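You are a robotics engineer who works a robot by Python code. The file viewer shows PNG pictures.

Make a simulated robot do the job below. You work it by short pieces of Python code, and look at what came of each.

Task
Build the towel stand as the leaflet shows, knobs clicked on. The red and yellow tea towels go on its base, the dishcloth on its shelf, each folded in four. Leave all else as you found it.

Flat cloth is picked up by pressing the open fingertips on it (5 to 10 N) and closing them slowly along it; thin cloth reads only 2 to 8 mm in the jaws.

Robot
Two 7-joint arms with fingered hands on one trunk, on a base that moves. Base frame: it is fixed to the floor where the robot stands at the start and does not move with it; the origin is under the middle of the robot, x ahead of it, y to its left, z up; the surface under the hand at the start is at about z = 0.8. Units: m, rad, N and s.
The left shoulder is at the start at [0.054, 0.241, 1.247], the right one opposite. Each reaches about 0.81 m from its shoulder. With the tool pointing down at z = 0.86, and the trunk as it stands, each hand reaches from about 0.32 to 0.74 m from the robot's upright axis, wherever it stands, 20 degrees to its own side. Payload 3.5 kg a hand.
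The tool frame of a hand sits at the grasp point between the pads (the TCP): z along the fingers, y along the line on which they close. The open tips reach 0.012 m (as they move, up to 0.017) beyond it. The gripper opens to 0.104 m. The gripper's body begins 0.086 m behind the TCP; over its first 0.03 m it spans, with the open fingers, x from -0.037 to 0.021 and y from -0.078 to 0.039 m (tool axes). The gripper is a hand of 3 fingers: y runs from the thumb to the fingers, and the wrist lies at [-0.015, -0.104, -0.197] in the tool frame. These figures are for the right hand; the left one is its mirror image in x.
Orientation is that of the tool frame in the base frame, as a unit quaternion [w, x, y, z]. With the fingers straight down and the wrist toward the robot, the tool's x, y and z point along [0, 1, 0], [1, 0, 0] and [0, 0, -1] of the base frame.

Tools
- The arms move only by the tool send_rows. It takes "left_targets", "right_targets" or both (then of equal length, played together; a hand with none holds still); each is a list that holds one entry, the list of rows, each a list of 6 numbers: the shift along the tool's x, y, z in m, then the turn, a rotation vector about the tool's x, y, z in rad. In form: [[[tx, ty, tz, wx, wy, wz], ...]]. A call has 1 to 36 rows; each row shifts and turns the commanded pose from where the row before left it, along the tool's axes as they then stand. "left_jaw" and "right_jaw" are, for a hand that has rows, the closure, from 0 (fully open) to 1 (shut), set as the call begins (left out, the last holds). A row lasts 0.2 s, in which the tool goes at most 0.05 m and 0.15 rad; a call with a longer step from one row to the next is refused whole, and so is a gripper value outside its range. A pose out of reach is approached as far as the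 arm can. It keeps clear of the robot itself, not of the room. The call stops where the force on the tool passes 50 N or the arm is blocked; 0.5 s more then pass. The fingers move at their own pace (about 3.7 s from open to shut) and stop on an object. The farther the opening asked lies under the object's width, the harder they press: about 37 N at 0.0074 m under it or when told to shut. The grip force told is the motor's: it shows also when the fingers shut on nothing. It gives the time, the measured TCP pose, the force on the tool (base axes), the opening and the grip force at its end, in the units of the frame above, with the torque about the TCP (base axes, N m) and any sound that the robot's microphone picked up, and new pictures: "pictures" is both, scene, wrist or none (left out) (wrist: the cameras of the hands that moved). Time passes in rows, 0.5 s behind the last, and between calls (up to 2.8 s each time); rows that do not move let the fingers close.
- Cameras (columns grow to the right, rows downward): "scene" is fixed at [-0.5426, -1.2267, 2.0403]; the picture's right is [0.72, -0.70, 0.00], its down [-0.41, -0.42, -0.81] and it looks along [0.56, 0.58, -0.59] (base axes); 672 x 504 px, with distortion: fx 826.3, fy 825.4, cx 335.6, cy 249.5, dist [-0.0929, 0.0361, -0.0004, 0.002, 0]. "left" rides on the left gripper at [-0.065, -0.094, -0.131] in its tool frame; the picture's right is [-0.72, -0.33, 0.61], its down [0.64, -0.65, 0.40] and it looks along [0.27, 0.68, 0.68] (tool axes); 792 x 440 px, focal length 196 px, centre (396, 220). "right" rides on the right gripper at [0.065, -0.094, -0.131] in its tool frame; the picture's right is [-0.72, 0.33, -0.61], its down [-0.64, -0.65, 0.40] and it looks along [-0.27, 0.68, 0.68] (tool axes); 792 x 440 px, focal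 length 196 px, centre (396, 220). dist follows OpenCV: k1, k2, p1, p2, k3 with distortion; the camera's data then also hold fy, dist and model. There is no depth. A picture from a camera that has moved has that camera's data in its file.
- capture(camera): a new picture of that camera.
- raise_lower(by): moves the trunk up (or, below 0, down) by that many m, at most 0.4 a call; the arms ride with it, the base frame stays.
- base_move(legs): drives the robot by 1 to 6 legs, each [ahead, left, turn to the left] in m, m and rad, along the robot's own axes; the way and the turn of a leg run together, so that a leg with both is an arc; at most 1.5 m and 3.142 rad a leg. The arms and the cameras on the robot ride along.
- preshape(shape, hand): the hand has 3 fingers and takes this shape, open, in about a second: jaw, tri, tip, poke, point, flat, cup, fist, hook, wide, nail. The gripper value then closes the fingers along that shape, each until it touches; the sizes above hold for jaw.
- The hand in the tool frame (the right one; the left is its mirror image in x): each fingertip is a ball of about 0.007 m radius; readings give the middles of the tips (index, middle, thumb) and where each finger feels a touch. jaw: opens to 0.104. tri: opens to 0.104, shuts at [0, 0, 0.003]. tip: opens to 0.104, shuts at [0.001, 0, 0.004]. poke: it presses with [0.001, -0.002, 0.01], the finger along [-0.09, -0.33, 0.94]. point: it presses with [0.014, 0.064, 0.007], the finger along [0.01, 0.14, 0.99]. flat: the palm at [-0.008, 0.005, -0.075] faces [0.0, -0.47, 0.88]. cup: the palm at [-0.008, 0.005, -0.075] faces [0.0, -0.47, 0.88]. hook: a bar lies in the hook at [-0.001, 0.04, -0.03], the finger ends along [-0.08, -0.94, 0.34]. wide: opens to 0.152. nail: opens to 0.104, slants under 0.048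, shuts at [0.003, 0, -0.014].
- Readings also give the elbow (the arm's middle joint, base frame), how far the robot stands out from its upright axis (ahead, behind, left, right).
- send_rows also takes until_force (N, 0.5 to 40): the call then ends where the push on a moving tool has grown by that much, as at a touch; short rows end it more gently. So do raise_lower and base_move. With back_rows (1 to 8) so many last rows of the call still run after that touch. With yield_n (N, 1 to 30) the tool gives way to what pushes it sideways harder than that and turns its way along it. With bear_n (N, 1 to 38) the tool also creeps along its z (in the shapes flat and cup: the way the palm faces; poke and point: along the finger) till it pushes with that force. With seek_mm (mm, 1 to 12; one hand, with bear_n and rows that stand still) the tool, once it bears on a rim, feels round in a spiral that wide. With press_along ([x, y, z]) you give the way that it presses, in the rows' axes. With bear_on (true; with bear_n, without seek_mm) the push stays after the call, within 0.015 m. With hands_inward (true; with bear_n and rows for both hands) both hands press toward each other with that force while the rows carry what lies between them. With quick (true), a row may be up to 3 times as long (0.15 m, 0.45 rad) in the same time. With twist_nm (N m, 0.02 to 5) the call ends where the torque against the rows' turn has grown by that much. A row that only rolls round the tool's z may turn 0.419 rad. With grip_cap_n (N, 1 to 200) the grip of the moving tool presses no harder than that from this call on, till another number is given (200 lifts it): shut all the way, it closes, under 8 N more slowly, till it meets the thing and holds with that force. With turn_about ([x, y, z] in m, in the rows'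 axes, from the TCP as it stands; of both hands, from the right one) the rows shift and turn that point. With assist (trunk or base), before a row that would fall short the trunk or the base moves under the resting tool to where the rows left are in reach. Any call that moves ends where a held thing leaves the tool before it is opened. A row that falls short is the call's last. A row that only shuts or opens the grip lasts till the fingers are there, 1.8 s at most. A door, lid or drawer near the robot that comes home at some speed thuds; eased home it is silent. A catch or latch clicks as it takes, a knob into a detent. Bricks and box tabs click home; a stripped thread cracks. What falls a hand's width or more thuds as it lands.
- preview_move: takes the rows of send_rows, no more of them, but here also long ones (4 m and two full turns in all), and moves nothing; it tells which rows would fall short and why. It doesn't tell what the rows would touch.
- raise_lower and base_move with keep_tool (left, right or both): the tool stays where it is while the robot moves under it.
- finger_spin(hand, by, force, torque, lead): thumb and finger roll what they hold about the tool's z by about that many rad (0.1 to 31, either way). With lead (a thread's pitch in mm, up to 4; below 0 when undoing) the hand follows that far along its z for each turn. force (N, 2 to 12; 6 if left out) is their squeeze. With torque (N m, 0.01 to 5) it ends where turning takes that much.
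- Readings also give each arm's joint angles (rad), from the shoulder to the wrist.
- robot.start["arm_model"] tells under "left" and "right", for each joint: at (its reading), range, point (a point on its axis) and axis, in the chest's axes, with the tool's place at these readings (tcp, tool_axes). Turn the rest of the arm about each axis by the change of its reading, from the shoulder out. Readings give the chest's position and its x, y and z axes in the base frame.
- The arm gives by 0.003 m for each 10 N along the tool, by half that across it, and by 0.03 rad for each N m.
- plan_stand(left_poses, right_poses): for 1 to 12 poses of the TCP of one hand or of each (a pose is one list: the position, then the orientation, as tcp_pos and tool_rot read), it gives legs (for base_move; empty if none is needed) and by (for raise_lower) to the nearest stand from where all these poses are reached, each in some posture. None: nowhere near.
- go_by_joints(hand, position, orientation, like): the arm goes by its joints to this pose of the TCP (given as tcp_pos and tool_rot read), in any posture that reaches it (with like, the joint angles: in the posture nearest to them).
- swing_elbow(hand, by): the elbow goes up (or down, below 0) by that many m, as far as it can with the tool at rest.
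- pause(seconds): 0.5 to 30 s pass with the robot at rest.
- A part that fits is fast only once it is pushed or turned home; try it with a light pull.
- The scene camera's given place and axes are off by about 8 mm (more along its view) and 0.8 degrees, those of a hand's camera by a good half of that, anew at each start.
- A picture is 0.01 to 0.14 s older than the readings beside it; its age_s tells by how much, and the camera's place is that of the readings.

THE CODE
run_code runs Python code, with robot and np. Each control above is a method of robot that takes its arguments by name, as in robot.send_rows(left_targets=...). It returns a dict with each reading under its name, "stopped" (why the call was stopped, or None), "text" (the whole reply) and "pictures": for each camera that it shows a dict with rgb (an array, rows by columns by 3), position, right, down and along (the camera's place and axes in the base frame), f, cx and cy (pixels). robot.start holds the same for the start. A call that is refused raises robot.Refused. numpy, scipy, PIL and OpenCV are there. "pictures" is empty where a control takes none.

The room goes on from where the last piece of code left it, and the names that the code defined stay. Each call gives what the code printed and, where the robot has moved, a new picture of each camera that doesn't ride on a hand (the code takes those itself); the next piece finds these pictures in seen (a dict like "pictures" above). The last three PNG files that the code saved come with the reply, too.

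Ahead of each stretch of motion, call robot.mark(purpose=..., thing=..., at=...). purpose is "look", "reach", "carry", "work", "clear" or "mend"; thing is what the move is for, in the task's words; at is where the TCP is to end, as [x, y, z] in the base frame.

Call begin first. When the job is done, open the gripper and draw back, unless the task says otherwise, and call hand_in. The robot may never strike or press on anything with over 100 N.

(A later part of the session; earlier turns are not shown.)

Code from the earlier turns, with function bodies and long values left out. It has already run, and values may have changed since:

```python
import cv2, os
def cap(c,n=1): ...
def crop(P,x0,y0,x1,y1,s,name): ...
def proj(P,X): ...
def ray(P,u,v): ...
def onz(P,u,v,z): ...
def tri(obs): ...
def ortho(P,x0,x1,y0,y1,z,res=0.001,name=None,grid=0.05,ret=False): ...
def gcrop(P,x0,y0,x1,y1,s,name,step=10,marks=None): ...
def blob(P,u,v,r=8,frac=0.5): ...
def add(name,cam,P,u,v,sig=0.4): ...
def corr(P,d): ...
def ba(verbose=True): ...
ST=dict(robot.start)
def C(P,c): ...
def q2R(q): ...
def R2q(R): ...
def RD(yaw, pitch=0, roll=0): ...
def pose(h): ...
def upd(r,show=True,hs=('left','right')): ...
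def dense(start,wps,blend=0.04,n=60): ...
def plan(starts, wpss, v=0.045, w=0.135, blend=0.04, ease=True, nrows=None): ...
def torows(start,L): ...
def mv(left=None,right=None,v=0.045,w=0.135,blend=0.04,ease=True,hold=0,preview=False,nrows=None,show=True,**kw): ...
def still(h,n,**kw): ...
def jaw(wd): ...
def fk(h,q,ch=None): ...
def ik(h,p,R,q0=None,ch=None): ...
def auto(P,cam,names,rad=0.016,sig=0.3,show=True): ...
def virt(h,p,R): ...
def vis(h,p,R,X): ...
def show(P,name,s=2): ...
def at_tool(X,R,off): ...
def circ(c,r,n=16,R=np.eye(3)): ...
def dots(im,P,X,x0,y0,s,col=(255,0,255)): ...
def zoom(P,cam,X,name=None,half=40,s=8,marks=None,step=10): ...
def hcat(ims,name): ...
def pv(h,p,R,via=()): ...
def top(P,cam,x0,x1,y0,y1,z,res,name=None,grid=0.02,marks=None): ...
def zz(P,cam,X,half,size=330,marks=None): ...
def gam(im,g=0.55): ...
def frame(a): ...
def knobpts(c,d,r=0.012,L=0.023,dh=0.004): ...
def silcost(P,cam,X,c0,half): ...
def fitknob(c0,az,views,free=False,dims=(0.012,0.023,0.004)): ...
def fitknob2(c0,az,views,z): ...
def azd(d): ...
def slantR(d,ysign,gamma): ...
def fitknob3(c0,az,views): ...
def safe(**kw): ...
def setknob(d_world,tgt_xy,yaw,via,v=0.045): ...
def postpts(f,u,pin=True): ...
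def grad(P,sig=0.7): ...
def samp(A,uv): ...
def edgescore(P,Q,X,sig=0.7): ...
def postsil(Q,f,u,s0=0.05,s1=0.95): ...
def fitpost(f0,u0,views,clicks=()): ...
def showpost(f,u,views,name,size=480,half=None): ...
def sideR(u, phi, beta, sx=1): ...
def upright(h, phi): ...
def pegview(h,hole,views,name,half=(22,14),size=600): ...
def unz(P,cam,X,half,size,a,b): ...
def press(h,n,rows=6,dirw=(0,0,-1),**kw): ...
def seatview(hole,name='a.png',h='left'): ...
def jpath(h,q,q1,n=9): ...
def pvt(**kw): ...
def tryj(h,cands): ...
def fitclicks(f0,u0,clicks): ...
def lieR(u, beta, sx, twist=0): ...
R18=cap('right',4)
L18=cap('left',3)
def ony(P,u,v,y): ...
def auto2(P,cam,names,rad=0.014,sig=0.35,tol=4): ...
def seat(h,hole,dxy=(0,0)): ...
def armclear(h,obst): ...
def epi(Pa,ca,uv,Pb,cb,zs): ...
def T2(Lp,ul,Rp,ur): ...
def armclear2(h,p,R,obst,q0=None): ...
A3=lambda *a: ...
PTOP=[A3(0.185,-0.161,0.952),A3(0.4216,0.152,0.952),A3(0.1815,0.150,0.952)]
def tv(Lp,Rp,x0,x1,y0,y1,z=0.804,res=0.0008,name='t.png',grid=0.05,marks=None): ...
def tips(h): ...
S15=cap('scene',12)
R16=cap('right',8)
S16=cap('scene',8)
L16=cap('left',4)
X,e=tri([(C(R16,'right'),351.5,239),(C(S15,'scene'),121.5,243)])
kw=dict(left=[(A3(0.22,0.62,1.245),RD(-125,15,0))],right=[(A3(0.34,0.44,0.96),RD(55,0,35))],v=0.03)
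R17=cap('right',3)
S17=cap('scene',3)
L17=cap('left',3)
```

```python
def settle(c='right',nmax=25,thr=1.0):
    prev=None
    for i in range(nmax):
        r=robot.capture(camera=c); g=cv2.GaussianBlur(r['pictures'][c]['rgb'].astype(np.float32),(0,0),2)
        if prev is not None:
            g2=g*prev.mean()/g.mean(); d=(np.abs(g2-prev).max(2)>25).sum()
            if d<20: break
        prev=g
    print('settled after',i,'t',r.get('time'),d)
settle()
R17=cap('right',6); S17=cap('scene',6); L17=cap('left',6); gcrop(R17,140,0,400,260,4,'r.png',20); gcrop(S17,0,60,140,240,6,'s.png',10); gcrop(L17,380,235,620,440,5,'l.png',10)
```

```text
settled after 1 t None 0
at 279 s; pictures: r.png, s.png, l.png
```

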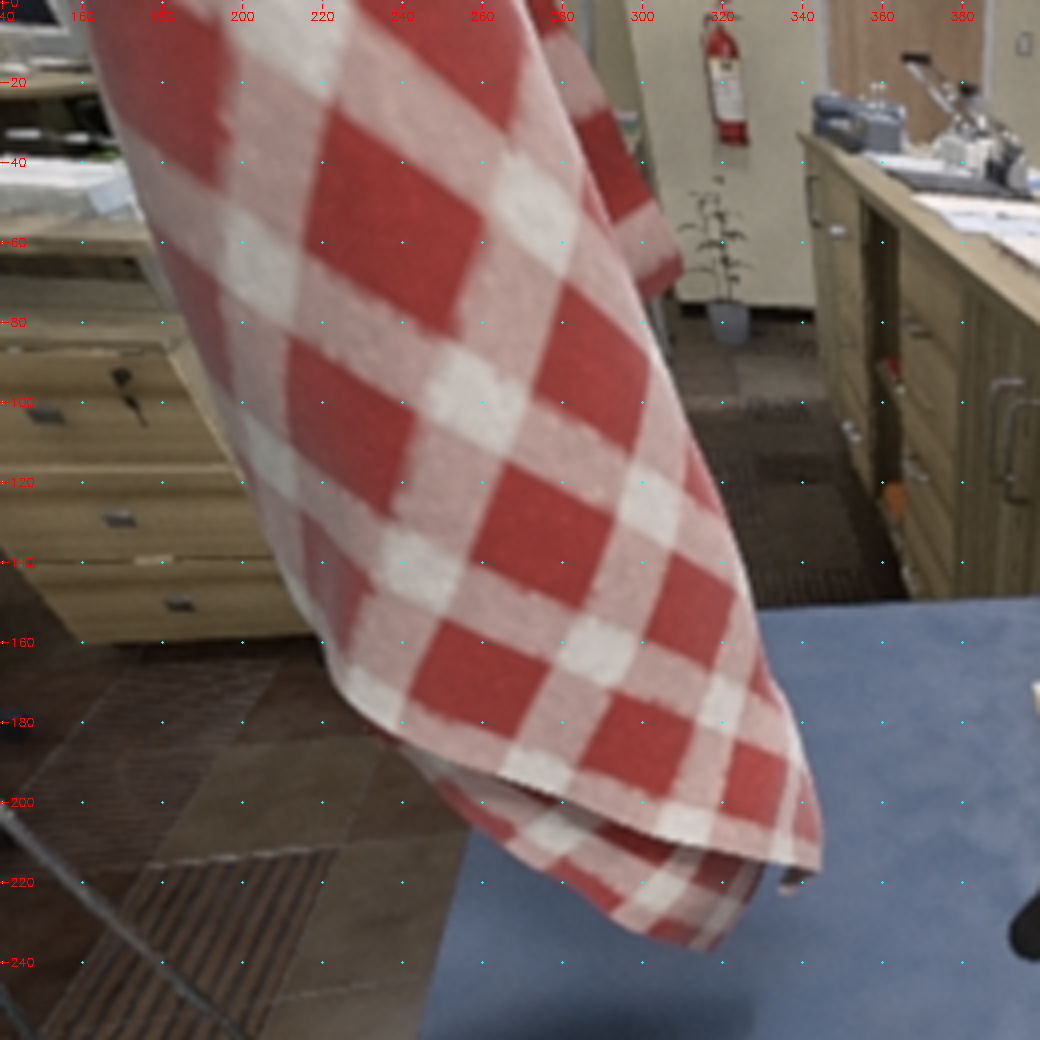

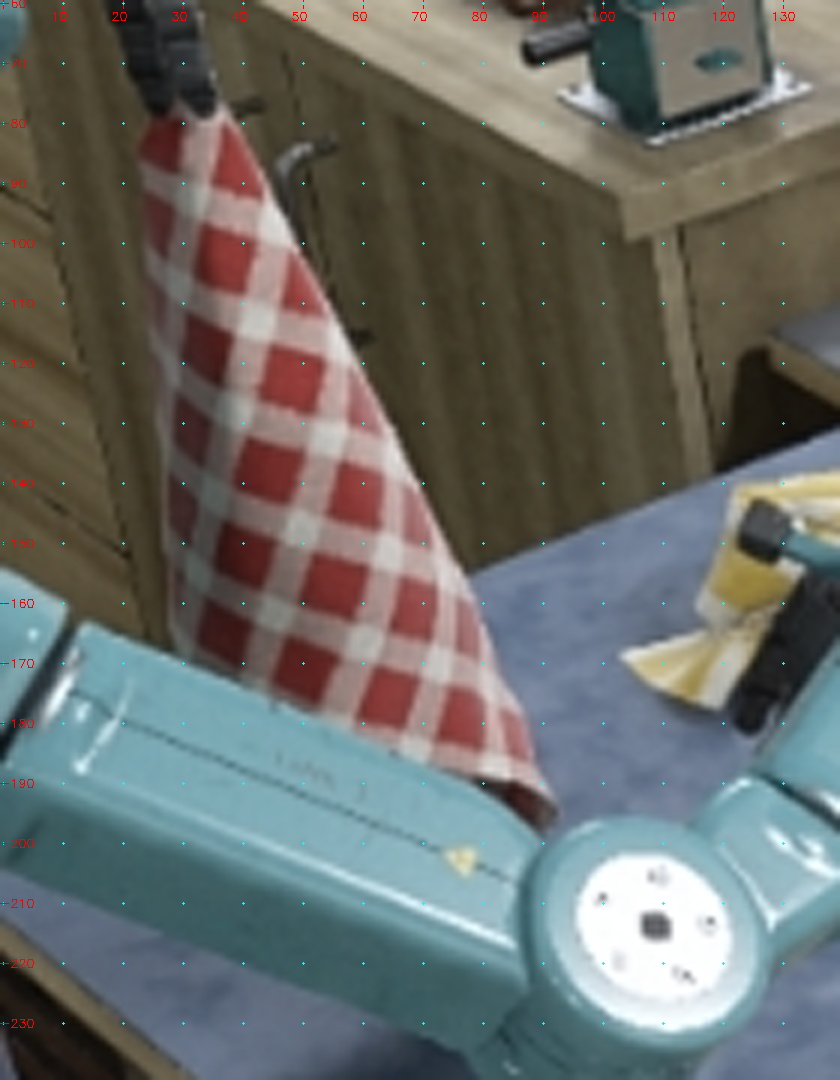

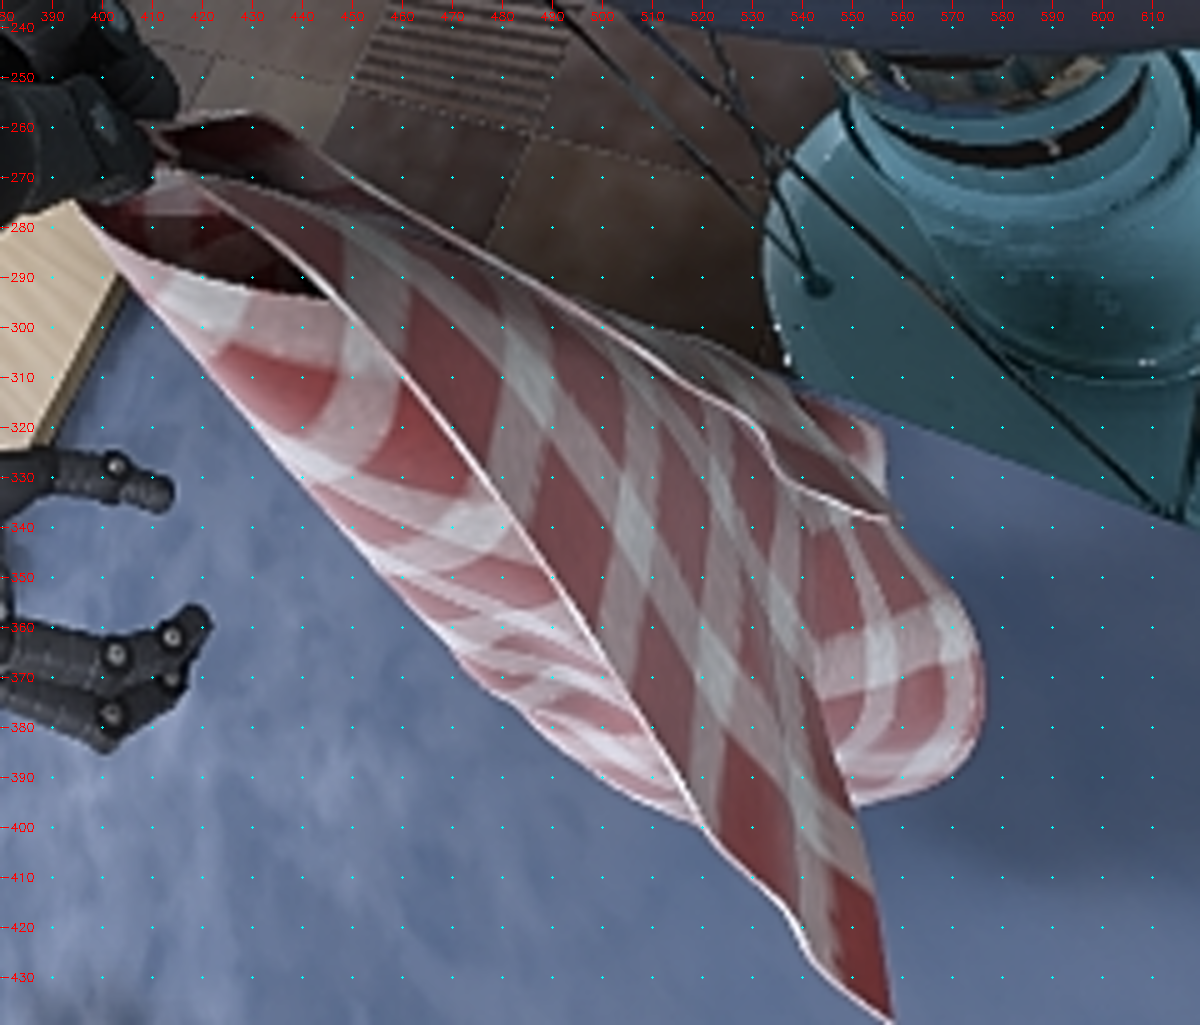

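```python
for uv in [(558,439),(559,338),(544,427),(551,410),(520,400)]:
    print(uv,epi(L17,'left',uv,R17,'right',[0.97,0.99,1.01,1.03,1.05]))
c=T2(L17,(558,439),R17,(310,67))
gcrop(R17,250,0,340,100,9,'r.png',10)
```

```text
(558, 439) [(0.97, [0.298, 0.689], [329.1, 129.5]), (0.99, [0.295, 0.692], [324.9, 115.2]), (1.01, [0.292, 0.696], [320.4, 99.6]), (1.03, [0.288, 0.7], [315.4, 82.6]), (1.05, [0.285, 0.703], [309.9, 64.0])]
(559, 338) [(0.97, [0.192, 0.665], [249.5, 137.1]), (0.99, [0.194, 0.67], [245.8, 120.5]), (1.01, [0.197, 0.675], [241.9, 102.4]), (1.03, [0.199, 0.68], [237.6, 82.9]), (1.05, [0.201, 0.685], [232.9, 61.5])]
(544, 427) [(0.97, [0.297, 0.675], [329.1, 133.2]), (0.99, [0.294, 0.679], [324.8, 118.4]), (1.01, [0.291, 0.683], [320.1, 102.3]), (1.03, [0.288, 0.688], [315.0, 84.7]), (1.05, [0.285, 0.692], [309.4, 65.5])]
(551, 410) [(0.97, [0.276, 0.677], [314.7, 132.8]), (0.99, [0.274, 0.681], [310.5, 117.8]), (1.01, [0.272, 0.685], [306.0, 101.5]), (1.03, [0.27, 0.69], [301.0, 83.8]), (1.05, [0.268, 0.694], [295.6, 64.3])]
(520, 400) [(0.97, [0.29, 0.645], [324.4, 141.8]), (0.99, [0.287, 0.651], [319.8, 125.7]), (1.01, [0.284, 0.657], [314.9, 108.3]), (1.03, [0.281, 0.663], [309.5, 89.4]), (1.05, [0.279, 0.669], [303.6, 68.7])]
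[0.2853 0.7027 1.0469] [array([ 0.1, -0.6]), array([ 0.4, -0. ])]
at 279 s; pictures: r.png
```

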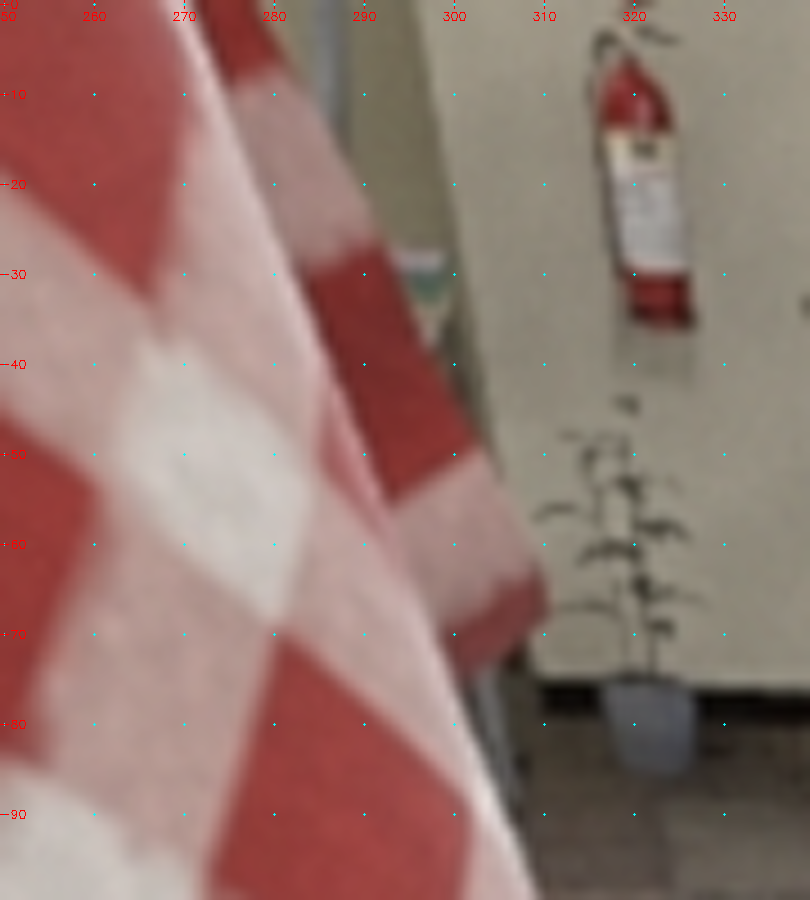

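```python
robot.mark(purpose="mend",thing="red tea towel",at=[0.35,0.585,1.11])
kw=dict(left=[(A3(0.17,0.585,1.245),RD(-170,15,0))],right=[(A3(0.355,0.585,1.11),RD(92,0,45))],v=0.02,w=0.08)
print(pvt(**kw))
r=safe(**kw)
settle()
R18=cap('right',4); S18=cap('scene',3); L18=cap('left',4); show(R18,'r.png',1.6); show(L18,'l.png',1.6)
print(ST['left_joint angles'],ST['right_joint angles'])
```

```text
12: right hand would fall short: row 10, 11, 12 (row 10: the arm is stretched; short by 0.007 m and 0.017 rad; the last pose is in reach with the trunk moved by -0.15 m; with assist the robot looks for a place from which the rows are in reach)
Traceback (most recent call last):
  File "code128", line 4, in <module>
    r=safe(**kw)
  File "code28", line 16, in safe
    if 'every row is in reach' not in t: raise RuntimeError(t)
                                         ^^^^^^^^^^^^^^^^^^^^^
RuntimeError: right hand would fall short: row 10, 11, 12 (row 10: the arm is stretched; short by 0.007 m and 0.017 rad; the last pose is in reach with the trunk moved by -0.15 m; with assist the robot looks for a place from which the rows are in reach)
left fingertips at the last pose, as now bent (base frame): [[0.169, 0.591, 1.242], [0.168, 0.573, 1.242], [0.175, 0.582, 1.241]]
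right fingertips at the last pose, as now bent (base frame): [[0.347, 0.612, 1.111], [0.359, 0.613, 1.099], [0.354, 0.557, 1.108]]
at 279 s; pictures: scene
```

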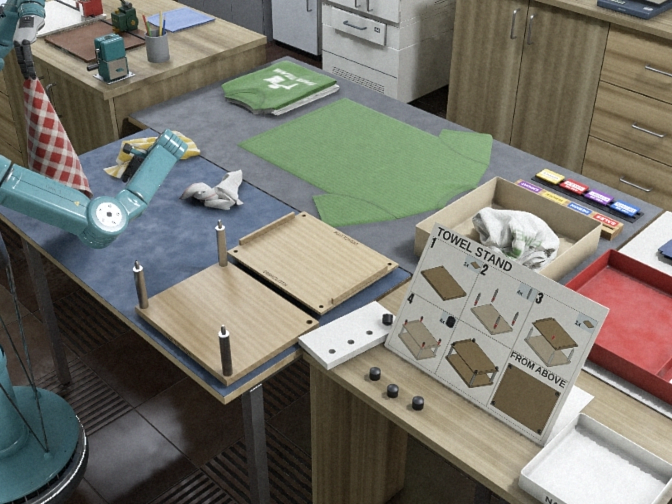

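```python
kw=dict(left=[(A3(0.17,0.56,1.245),RD(-180,12,0))],right=[(A3(0.335,0.535,1.10),RD(82,0,42))],v=0.02,w=0.08)
print(pvt(**kw))
r=safe(**kw)
settle()
R18=cap('right',4); S18=cap('scene',3); L18=cap('left',4); show(R18,'r.png',1.6); show(L18,'l.png',1.6)
print(ST['left_joint angles'],ST['right_joint angles'])
```

```text
14: every row is in reach
t 281.9 stopped: None
  left [0.1706 0.5605 1.2447] yaw 180.0 z [-0.21 -0.01 -0.98] F [1.3, 0.4, -1.7] w 0.0 g 37.3
  right [0.3351 0.5349 1.0999] yaw 82.0 z [-0.66  0.09 -0.75] F [0.6, 1.7, -0.2] w 0.0418 g 0.1
  | left joints allow a turn about the tool's z of: [0.175, -4.887] | right joints allow a turn about the tool's z of: [2.443, -0.349]
settled after 7 t None 0
[1.88, 0.044, -1.251, 1.292, 2.625, -2.005, -1.454] [1.384, 0.178, -0.881, 0.923, 1.897, -1.77, -0.375]
at 284 s; pictures: scene, r.png, l.png
```

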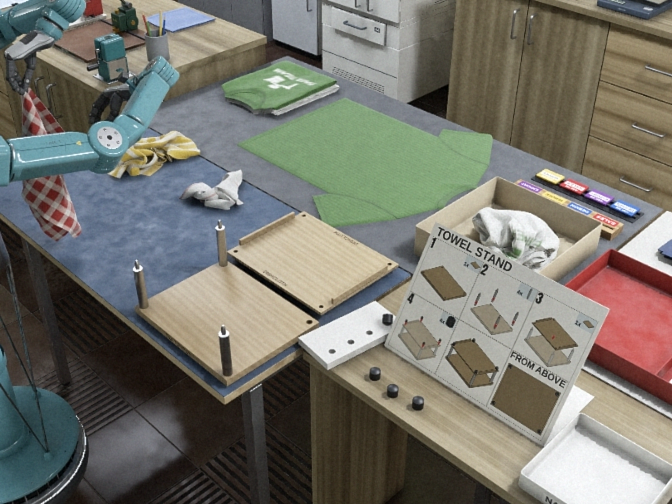

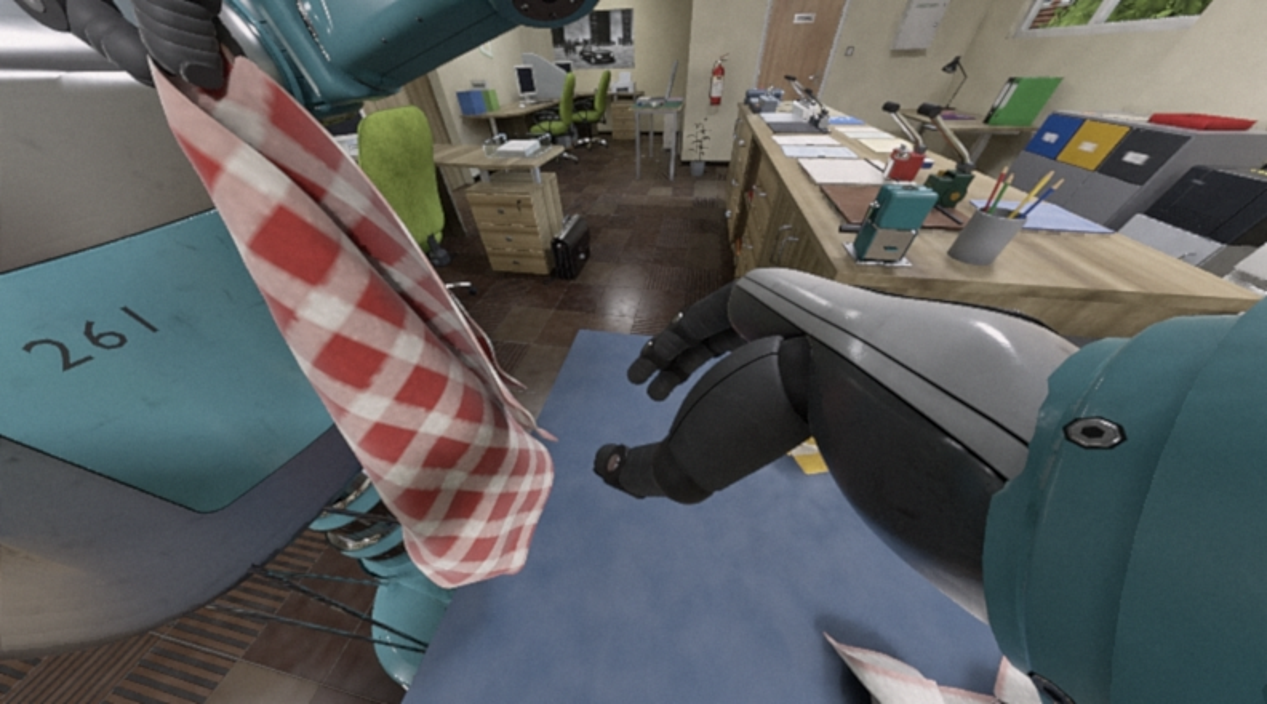

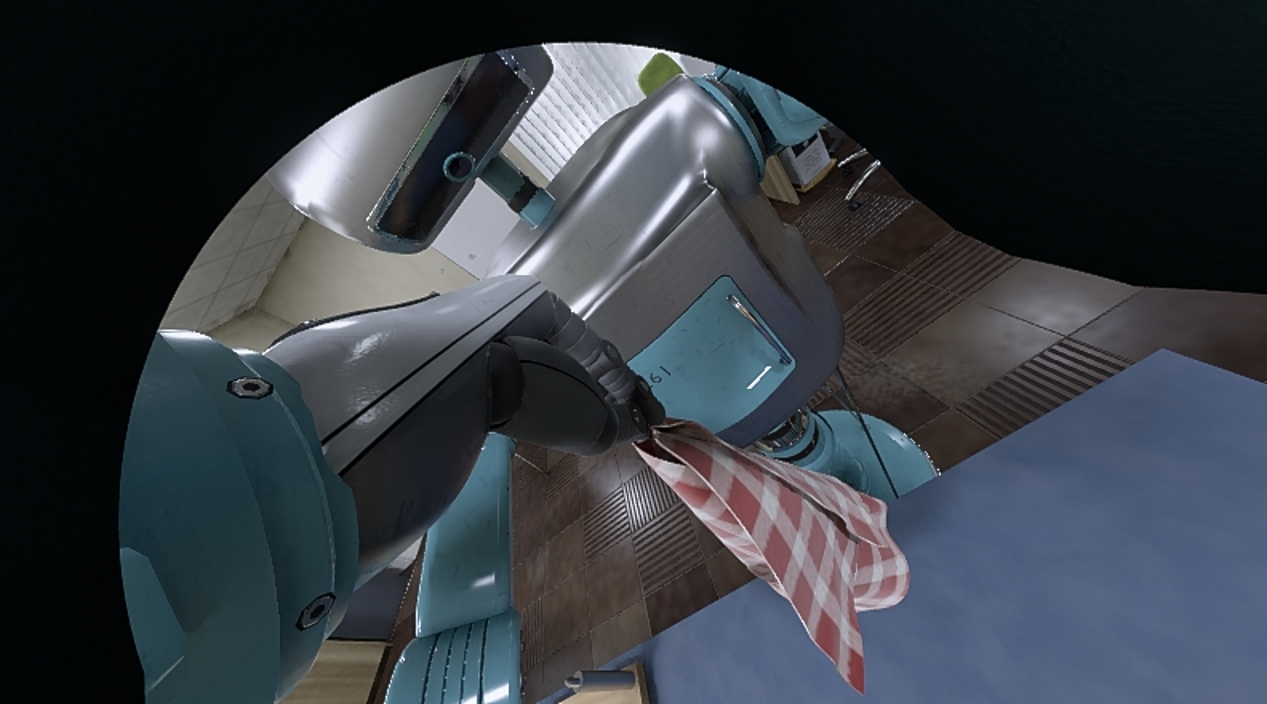

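```python
gcrop(R18,260,160,380,330,6,'r.png',10); gcrop(L18,440,300,580,440,7,'l.png',10)
c=T2(L18,(540,434),R18,(348.5,274.5))
QR=C(R18,'right'); QL=C(L18,'left'); print(QR['position'],QL['position'])
n=np.cross(ray(QR,348.5,274.5),ray(QR,300,222)); n/=np.linalg.norm(n); print('plane seen edge-on',n)
def onplane(Q,uv,X0,n):
    d=ray(Q,*uv); return Q['position']+d*((X0-Q['position'])@n)/(d@n)
for uv in [(522,417),(510,400),(492,372),(537,400),(535,380)]: print(uv,np.round(onplane(QL,uv,c,n),3))
```

```text
[0.2811 0.5403 1.0472] [array([-0.2, -0.2]), array([ 0.2, -0. ])]
[0.35766199 0.43834514 1.23585171] [0.28944087 0.62643259 1.35465247]
plane seen edge-on [0.5458893  0.80965372 0.21555909]
(522, 417) [0.269 0.541 1.076]
(510, 400) [0.258 0.544 1.094]
(492, 372) [0.24  0.549 1.121]
(537, 400) [0.26  0.555 1.046]
(535, 380) [0.246 0.564 1.046]
at 284 s; pictures: r.png, l.png
```

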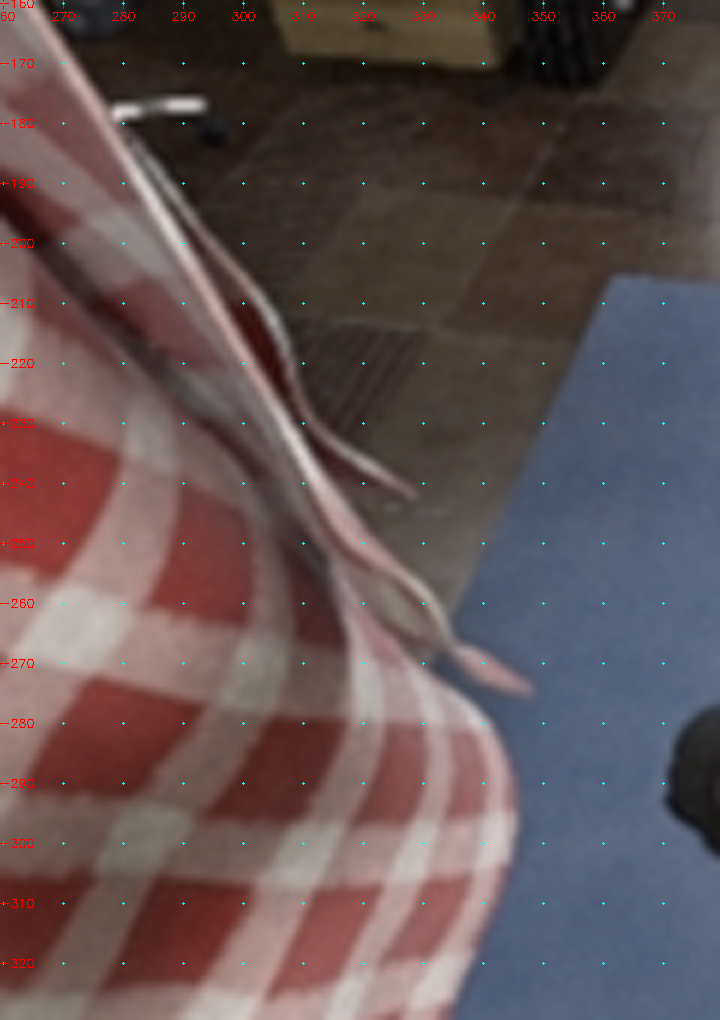

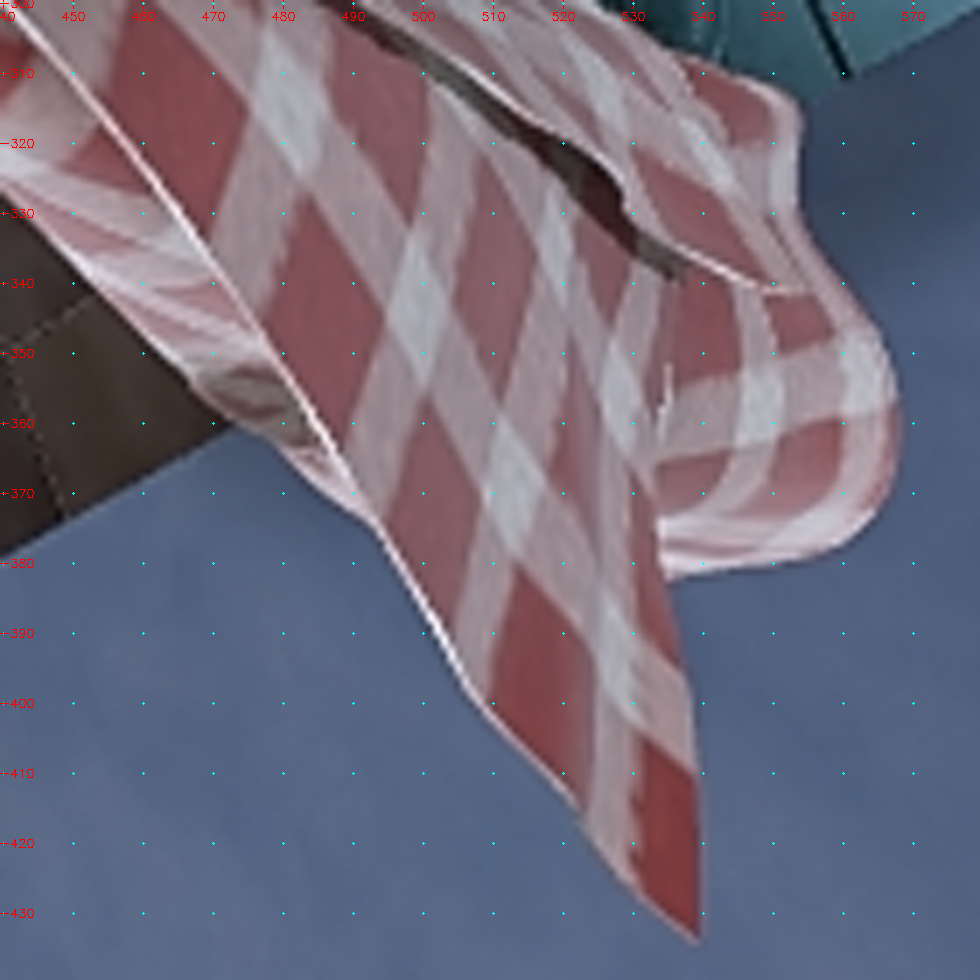

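```python
RC=RD(66,5,48); g=A3(0.263,0.547,1.059)
robot.mark(purpose="mend",thing="red tea towel",at=g.tolist())
r=safe(right=[(g-0.04*RC[:,2],RC),(g,RC)],v=0.025,blend=0.015,right_jaw=jaw(0.034))
r=still('right',1,right_jaw=1.0)
print(ST['right_fingertips'])
R19=cap('right',3); L19=cap('left',3); gcrop(R19,280,160,460,340,5,'r.png',10); gcrop(L19,400,280,600,440,5,'l.png',10)
```

```text
t 285.9 stopped: None
  right [0.2622 0.5466 1.0589] yaw 66.1 z [-0.66  0.35 -0.67] F [2.6, 1.2, -0.1] w 0.0323 g 0.1
  | right joints allow a turn about the tool's z of: [2.967, -1.222]
t 288.2 stopped: None
  right [0.2625 0.5465 1.0591] yaw 66.2 z [-0.66  0.35 -0.67] F [2.5, 1.6, -0.1] w 0.0 g 21.7
  | left_mean force: [1.35, 0.38, -1.59] | right_mean force: [2.51, 1.5, -0.15] | right joints allow a turn about the tool's z of: [2.967, -1.222]
[[0.0068, 0.0012, 0.0042], [-0.013, -0.0008, 0.0033], [-0.0007, -0.0066, 0.0024]]
at 289 s; pictures: scene, r.png, l.png
```

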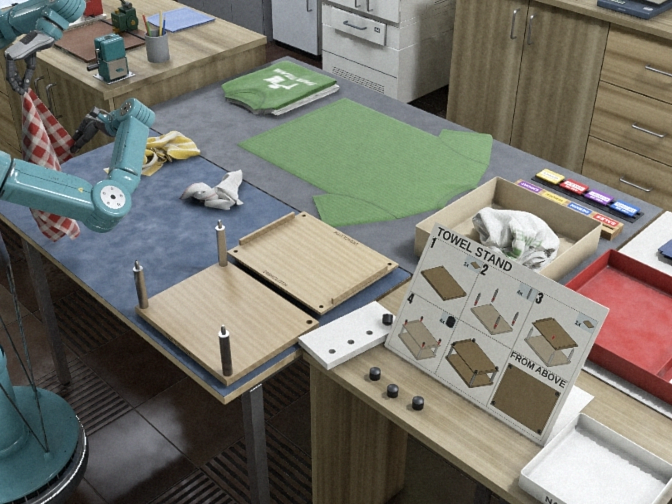

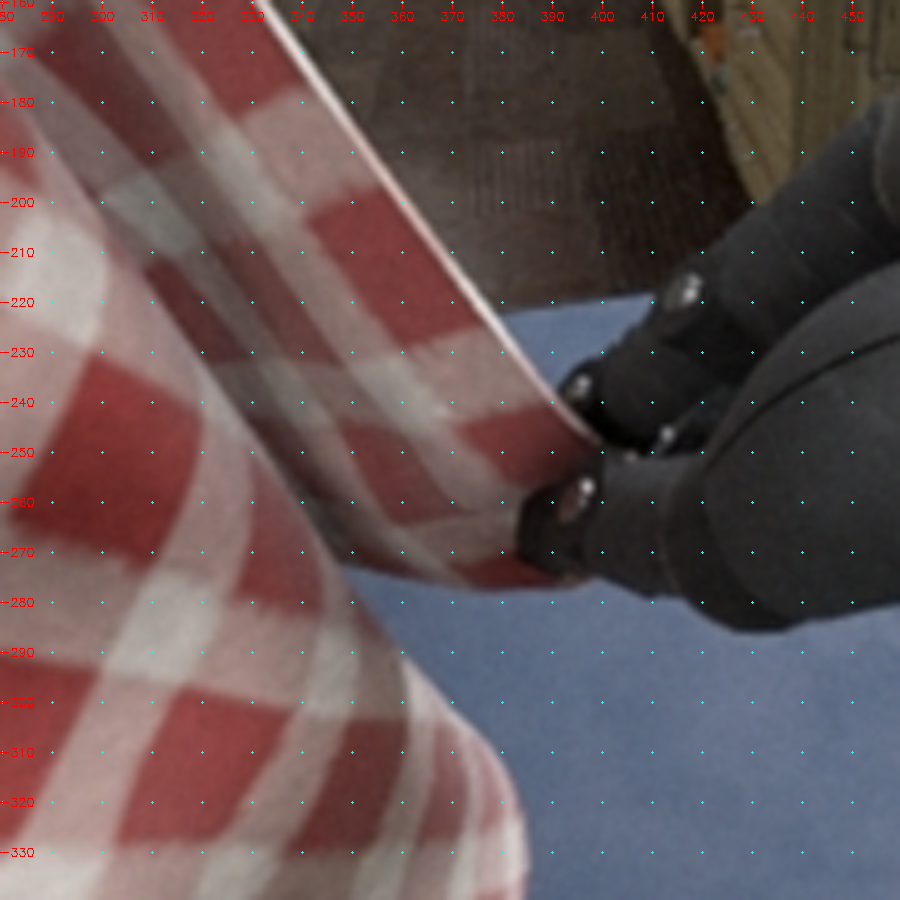

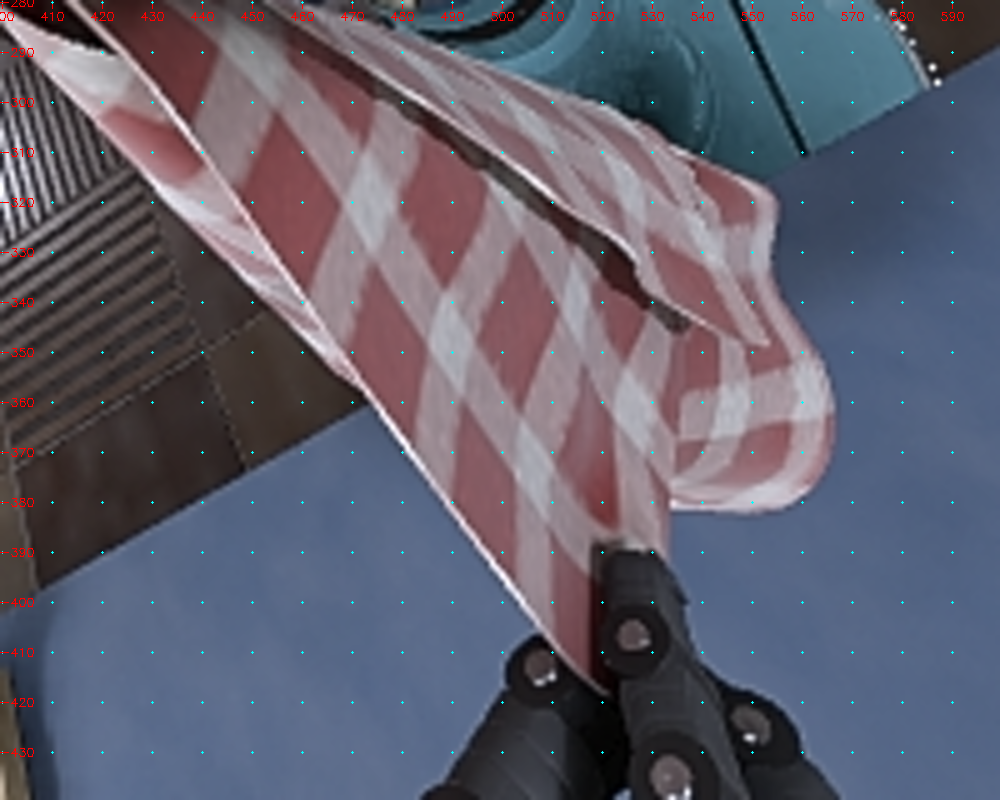

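```python
robot.mark(purpose="mend",thing="red tea towel",at=[0.35,0.50,1.37])
kw=dict(left=[(A3(0.23,0.645,1.22),RD(-115,15,0))],right=[(A3(0.34,0.50,1.26),RD(40,28,10))],v=0.035)
print(pvt(**kw))
r=safe(**kw)
if not r['stopped']:
    kw=dict(left=[(A3(0.235,0.67,1.23),RD(-105,15,0)),(A3(0.27,0.76,1.15),RD(-55,10,-10)),(A3(0.32,0.72,1.02),RD(-10,0,-40))],right=[(A3(0.34,0.50,1.28),RD(38,30,8)),(A3(0.35,0.50,1.35),RD(25,40,0)),(A3(0.35,0.50,1.37),RD(20,42,0))],v=0.035)
    print(pvt(**kw))
    r=still('left',1,left_jaw=jaw(0.02))
    r=safe(**kw,left_jaw=jaw(0.045))
settle('left')
R20=cap('right',3); S20=cap('scene',3); L20=cap('left',3); show(R20,'r.png',1.6); show(L20,'l.png',1.6); gcrop(S20,0,0,240,280,4,'s.png',20)
print(ST['left_joint angles'],ST['right_joint angles'])
```

```text
10: every row is in reach
t 291.1 stopped: None
  left [0.2301 0.644  1.2208] yaw -115.1 z [-0.11 -0.23 -0.97] F [0.5, -1.5, -1.1] w 0.0 g 37.2
  right [0.3399 0.5    1.26  ] yaw 39.7 z [ 0.24  0.44 -0.87] F [-0.3, 2.1, -0.4] w 0.0 g 22.1
  | left joints allow a turn about the tool's z of: [2.094, -4.189] | right joints allow a turn about the tool's z of: [3.142, -3.316]
16: every row is in reach
t 292.8 stopped: None
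  left [0.2299 0.644  1.2205] yaw -115.1 z [-0.11 -0.23 -0.97] F [-0.3, 0.4, -1.8] w 0.0211 g 0.0
  | left_mean force: [0.22, -0.26, -1.49] | right_mean force: [0.0, 1.21, -0.26] | left joints allow a turn about the tool's z of: [2.094, -4.189]
t 296.9 stopped: None
  left [0.3195 0.7205 1.0198] yaw -10.1 z [-0.11 -0.64 -0.76] F [-0.9, 1.2, -3.1] w 0.044 g 0.1
  right [0.35   0.5    1.3701] yaw 20.1 z [ 0.62  0.23 -0.75] F [0.3, 0.7, 0.7] w 0.0 g 21.6
  | left joints allow a turn about the tool's z of: [0.0, -2.967] | right joints allow a turn about the tool's z of: [2.618, -3.84]
settled after 5 t None 3
[1.595, 1.208, -1.773, 2.108, 1.349, -0.44, 1.023] [1.74, 0.503, -0.817, 2.152, 0.761, -1.623, 0.977]
at 299 s; pictures: scene, r.png, l.png, s.png
```

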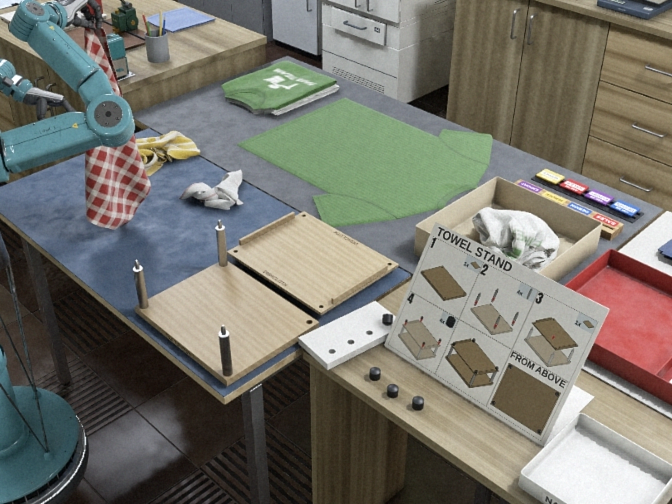

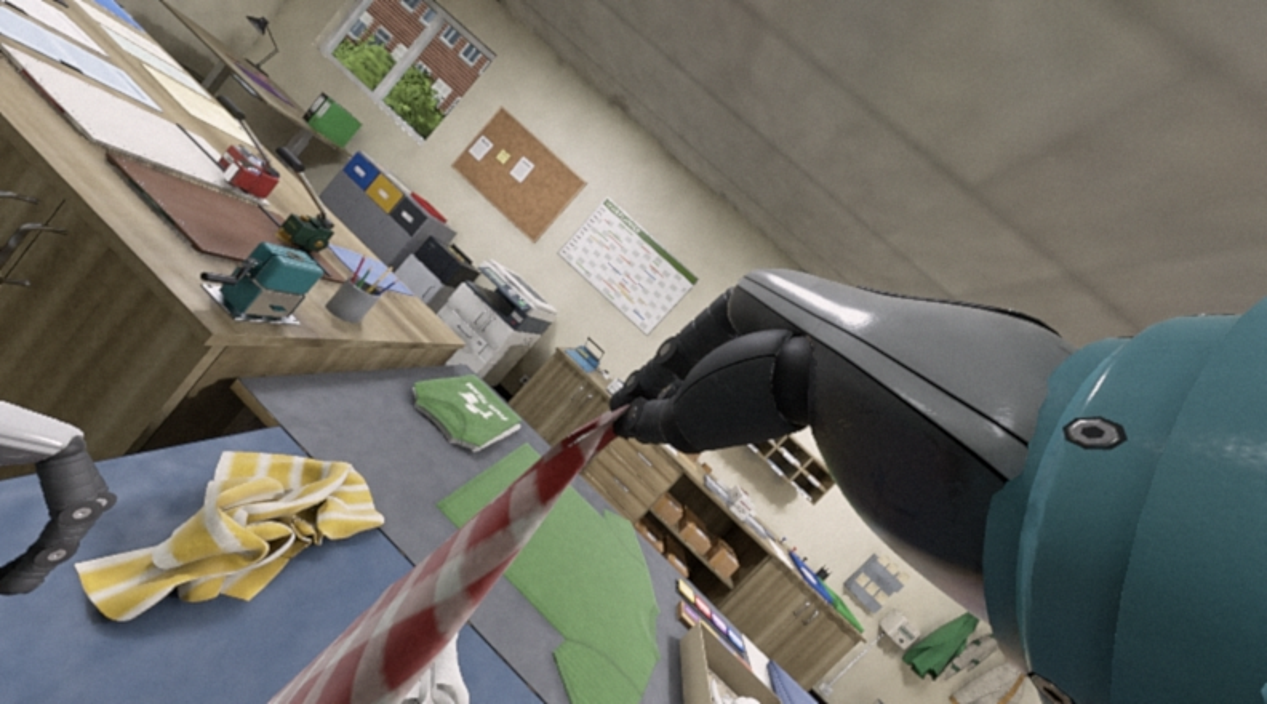

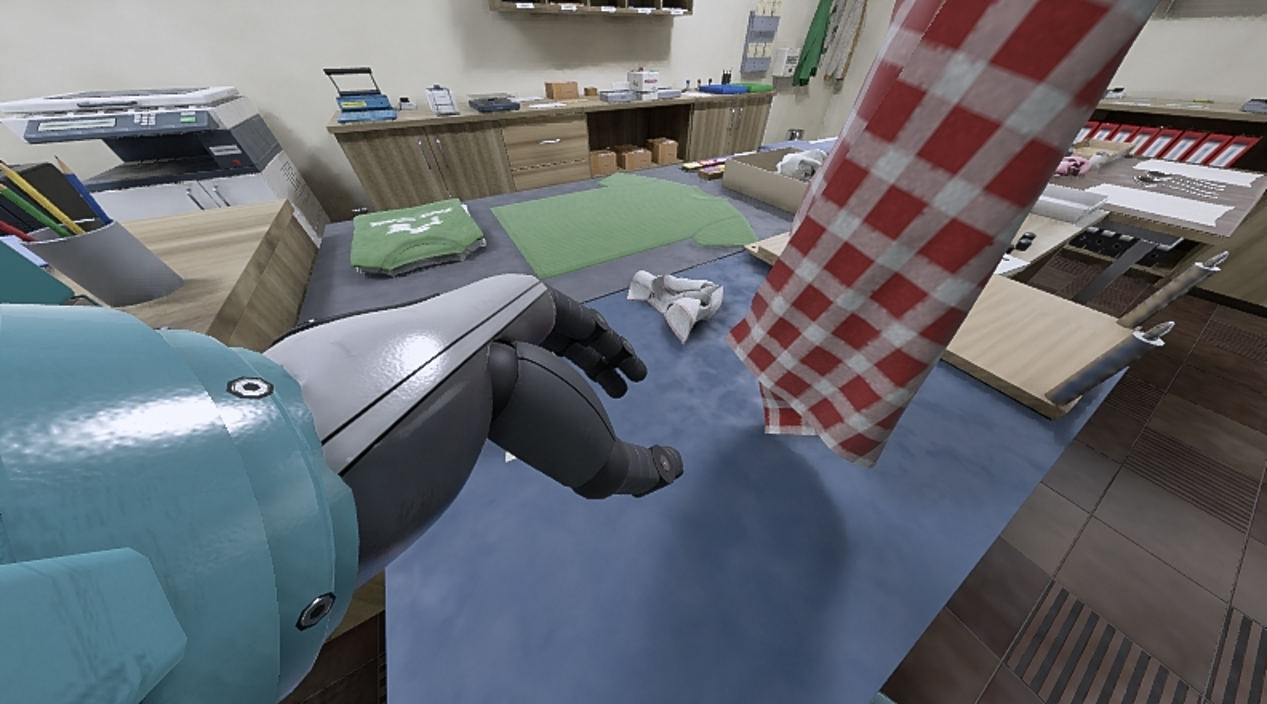

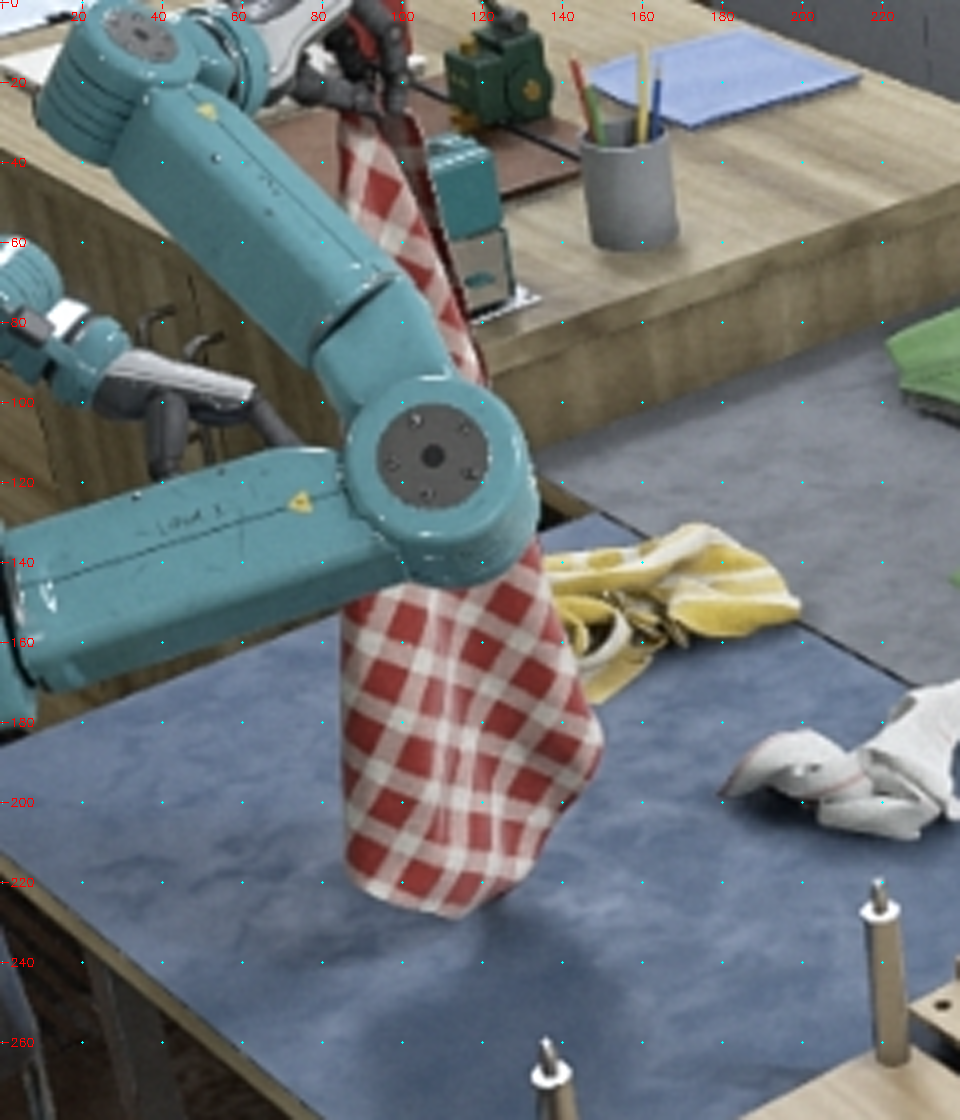

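```python
L20=cap('left',8); S20=cap('scene',8); gcrop(L20,430,100,620,310,5,'l.png',10); gcrop(S20,70,120,170,240,8,'s.png',10)
def onsphere(Q,uv,c,r):
    d=ray(Q,*uv); d=d/np.linalg.norm(d); o=Q['position']-c; b=o@d; D=b*b-(o@o-r*r)
    return [np.round(Q['position']+d*t,3) for t in (-b-np.sqrt(max(D,0)),-b+np.sqrt(max(D,0)))]
QL=C(L20,'left'); ap=pose('right')[0]
for rr in (0.455,0.465,0.475):
    X=onsphere(QL,(455,209),ap,rr)[1]; print(rr,X,proj(C(S20,'scene'),X)[0])
print(QL['position'])
```

```text
0.455 [0.421 0.541 0.923] [[133.4945051  172.42684961]]
0.465 [0.429 0.531 0.913] [[138.48869677 175.92502427]]
0.475 [0.436 0.522 0.904] [[142.90893206 179.08988752]]
[0.23427901 0.77154742 1.16351476]
at 299 s; pictures: l.png, s.png
```

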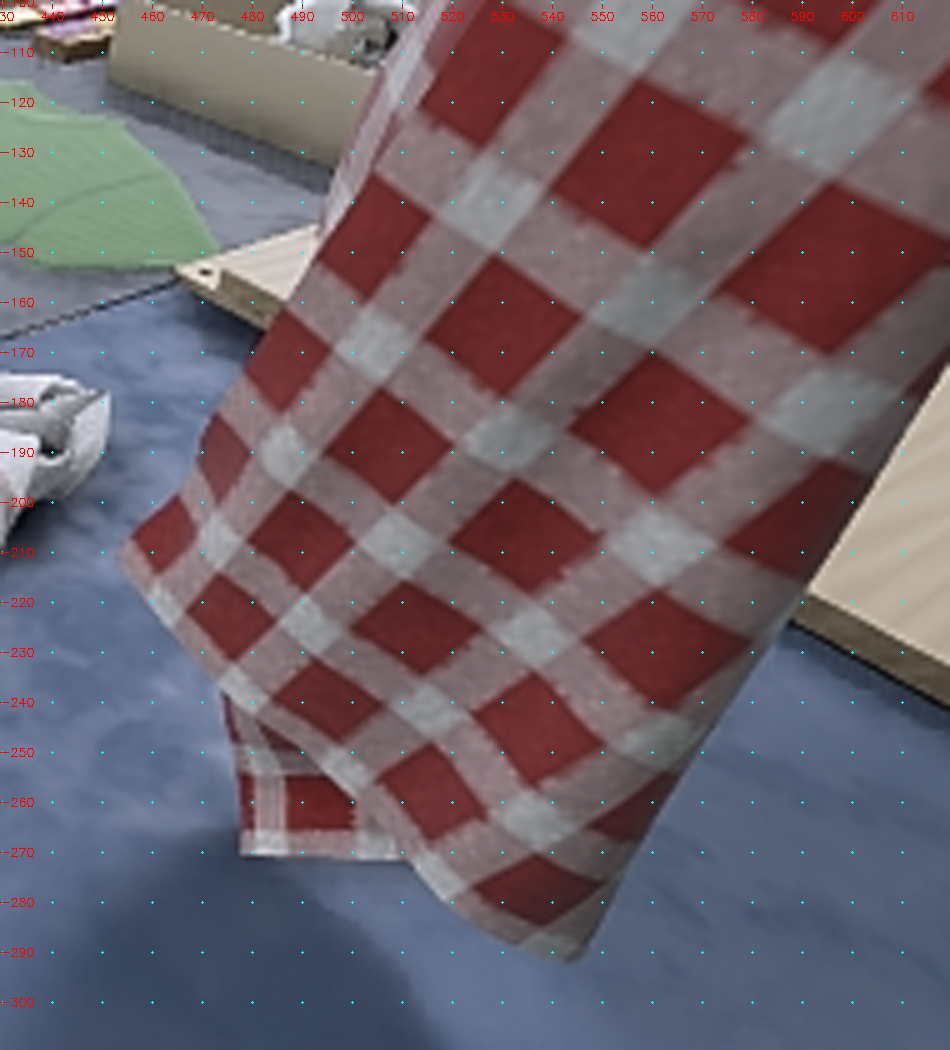

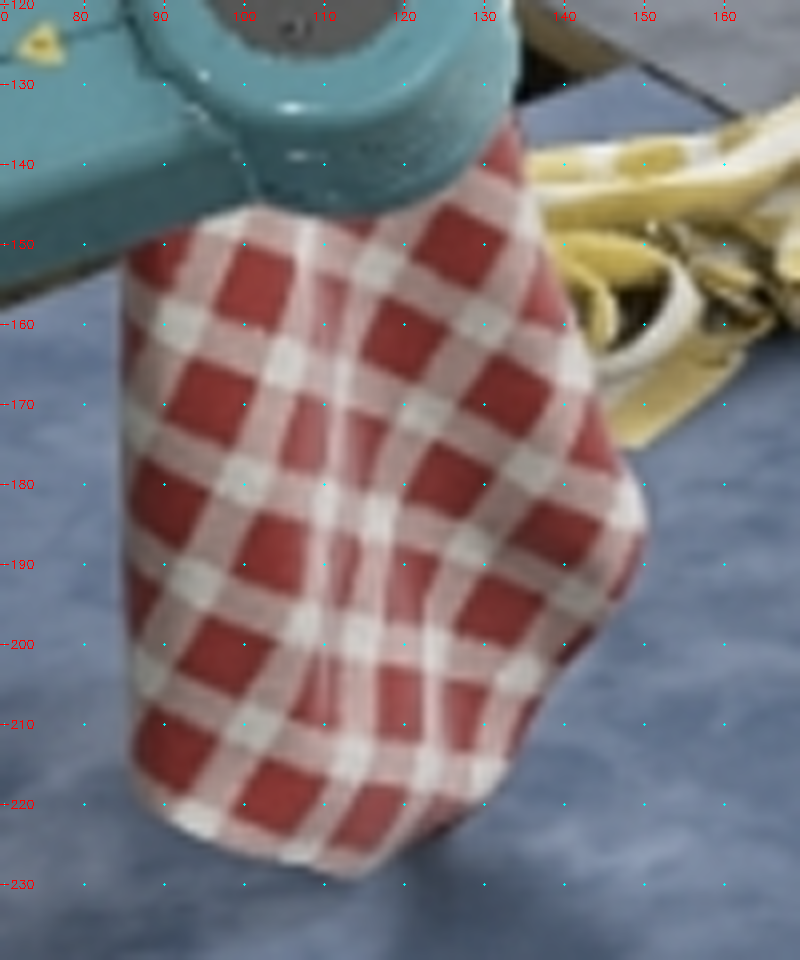

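```python
robot.mark(purpose="reach",thing="red tea towel",at=[0.39,0.645,0.975])
kw=dict(left=[(A3(0.385,0.645,0.975),RD(-35,0,-45))],right=[(A3(0.31,0.50,1.37),RD(65,42,0))],v=0.02,w=0.08)
print(pvt(**kw))
r=safe(**kw)
settle('left')
R21=cap('right',3); S21=cap('scene',4); L21=cap('left',4); show(L21,'l.png',1.6); gcrop(S21,50,110,170,250,7,'s.png',10)
print(ST['left_joint angles'],ST['right_joint angles'])
```

```text
12: every row is in reach
t 301.6 stopped: None
  left [0.3844 0.645  0.9753] yaw -35.0 z [-0.41 -0.58 -0.71] F [-0.6, 1.7, -3.4] w 0.044 g 0.1
  right [0.3107 0.5002 1.3696] yaw 65.3 z [ 0.29  0.61 -0.74] F [0.5, 0.4, 0.3] w 0.0 g 22.2
  | left joints allow a turn about the tool's z of: [0.873, -2.269] | right joints allow a turn about the tool's z of: [3.491, -2.793]
settled after 6 t None 17
[1.333, 0.712, -1.494, 1.384, 2.22, -0.75, -0.12] [1.468, 0.627, -0.494, 1.955, 1.578, -1.148, 0.145]
at 305 s; pictures: scene, l.png, s.png
```

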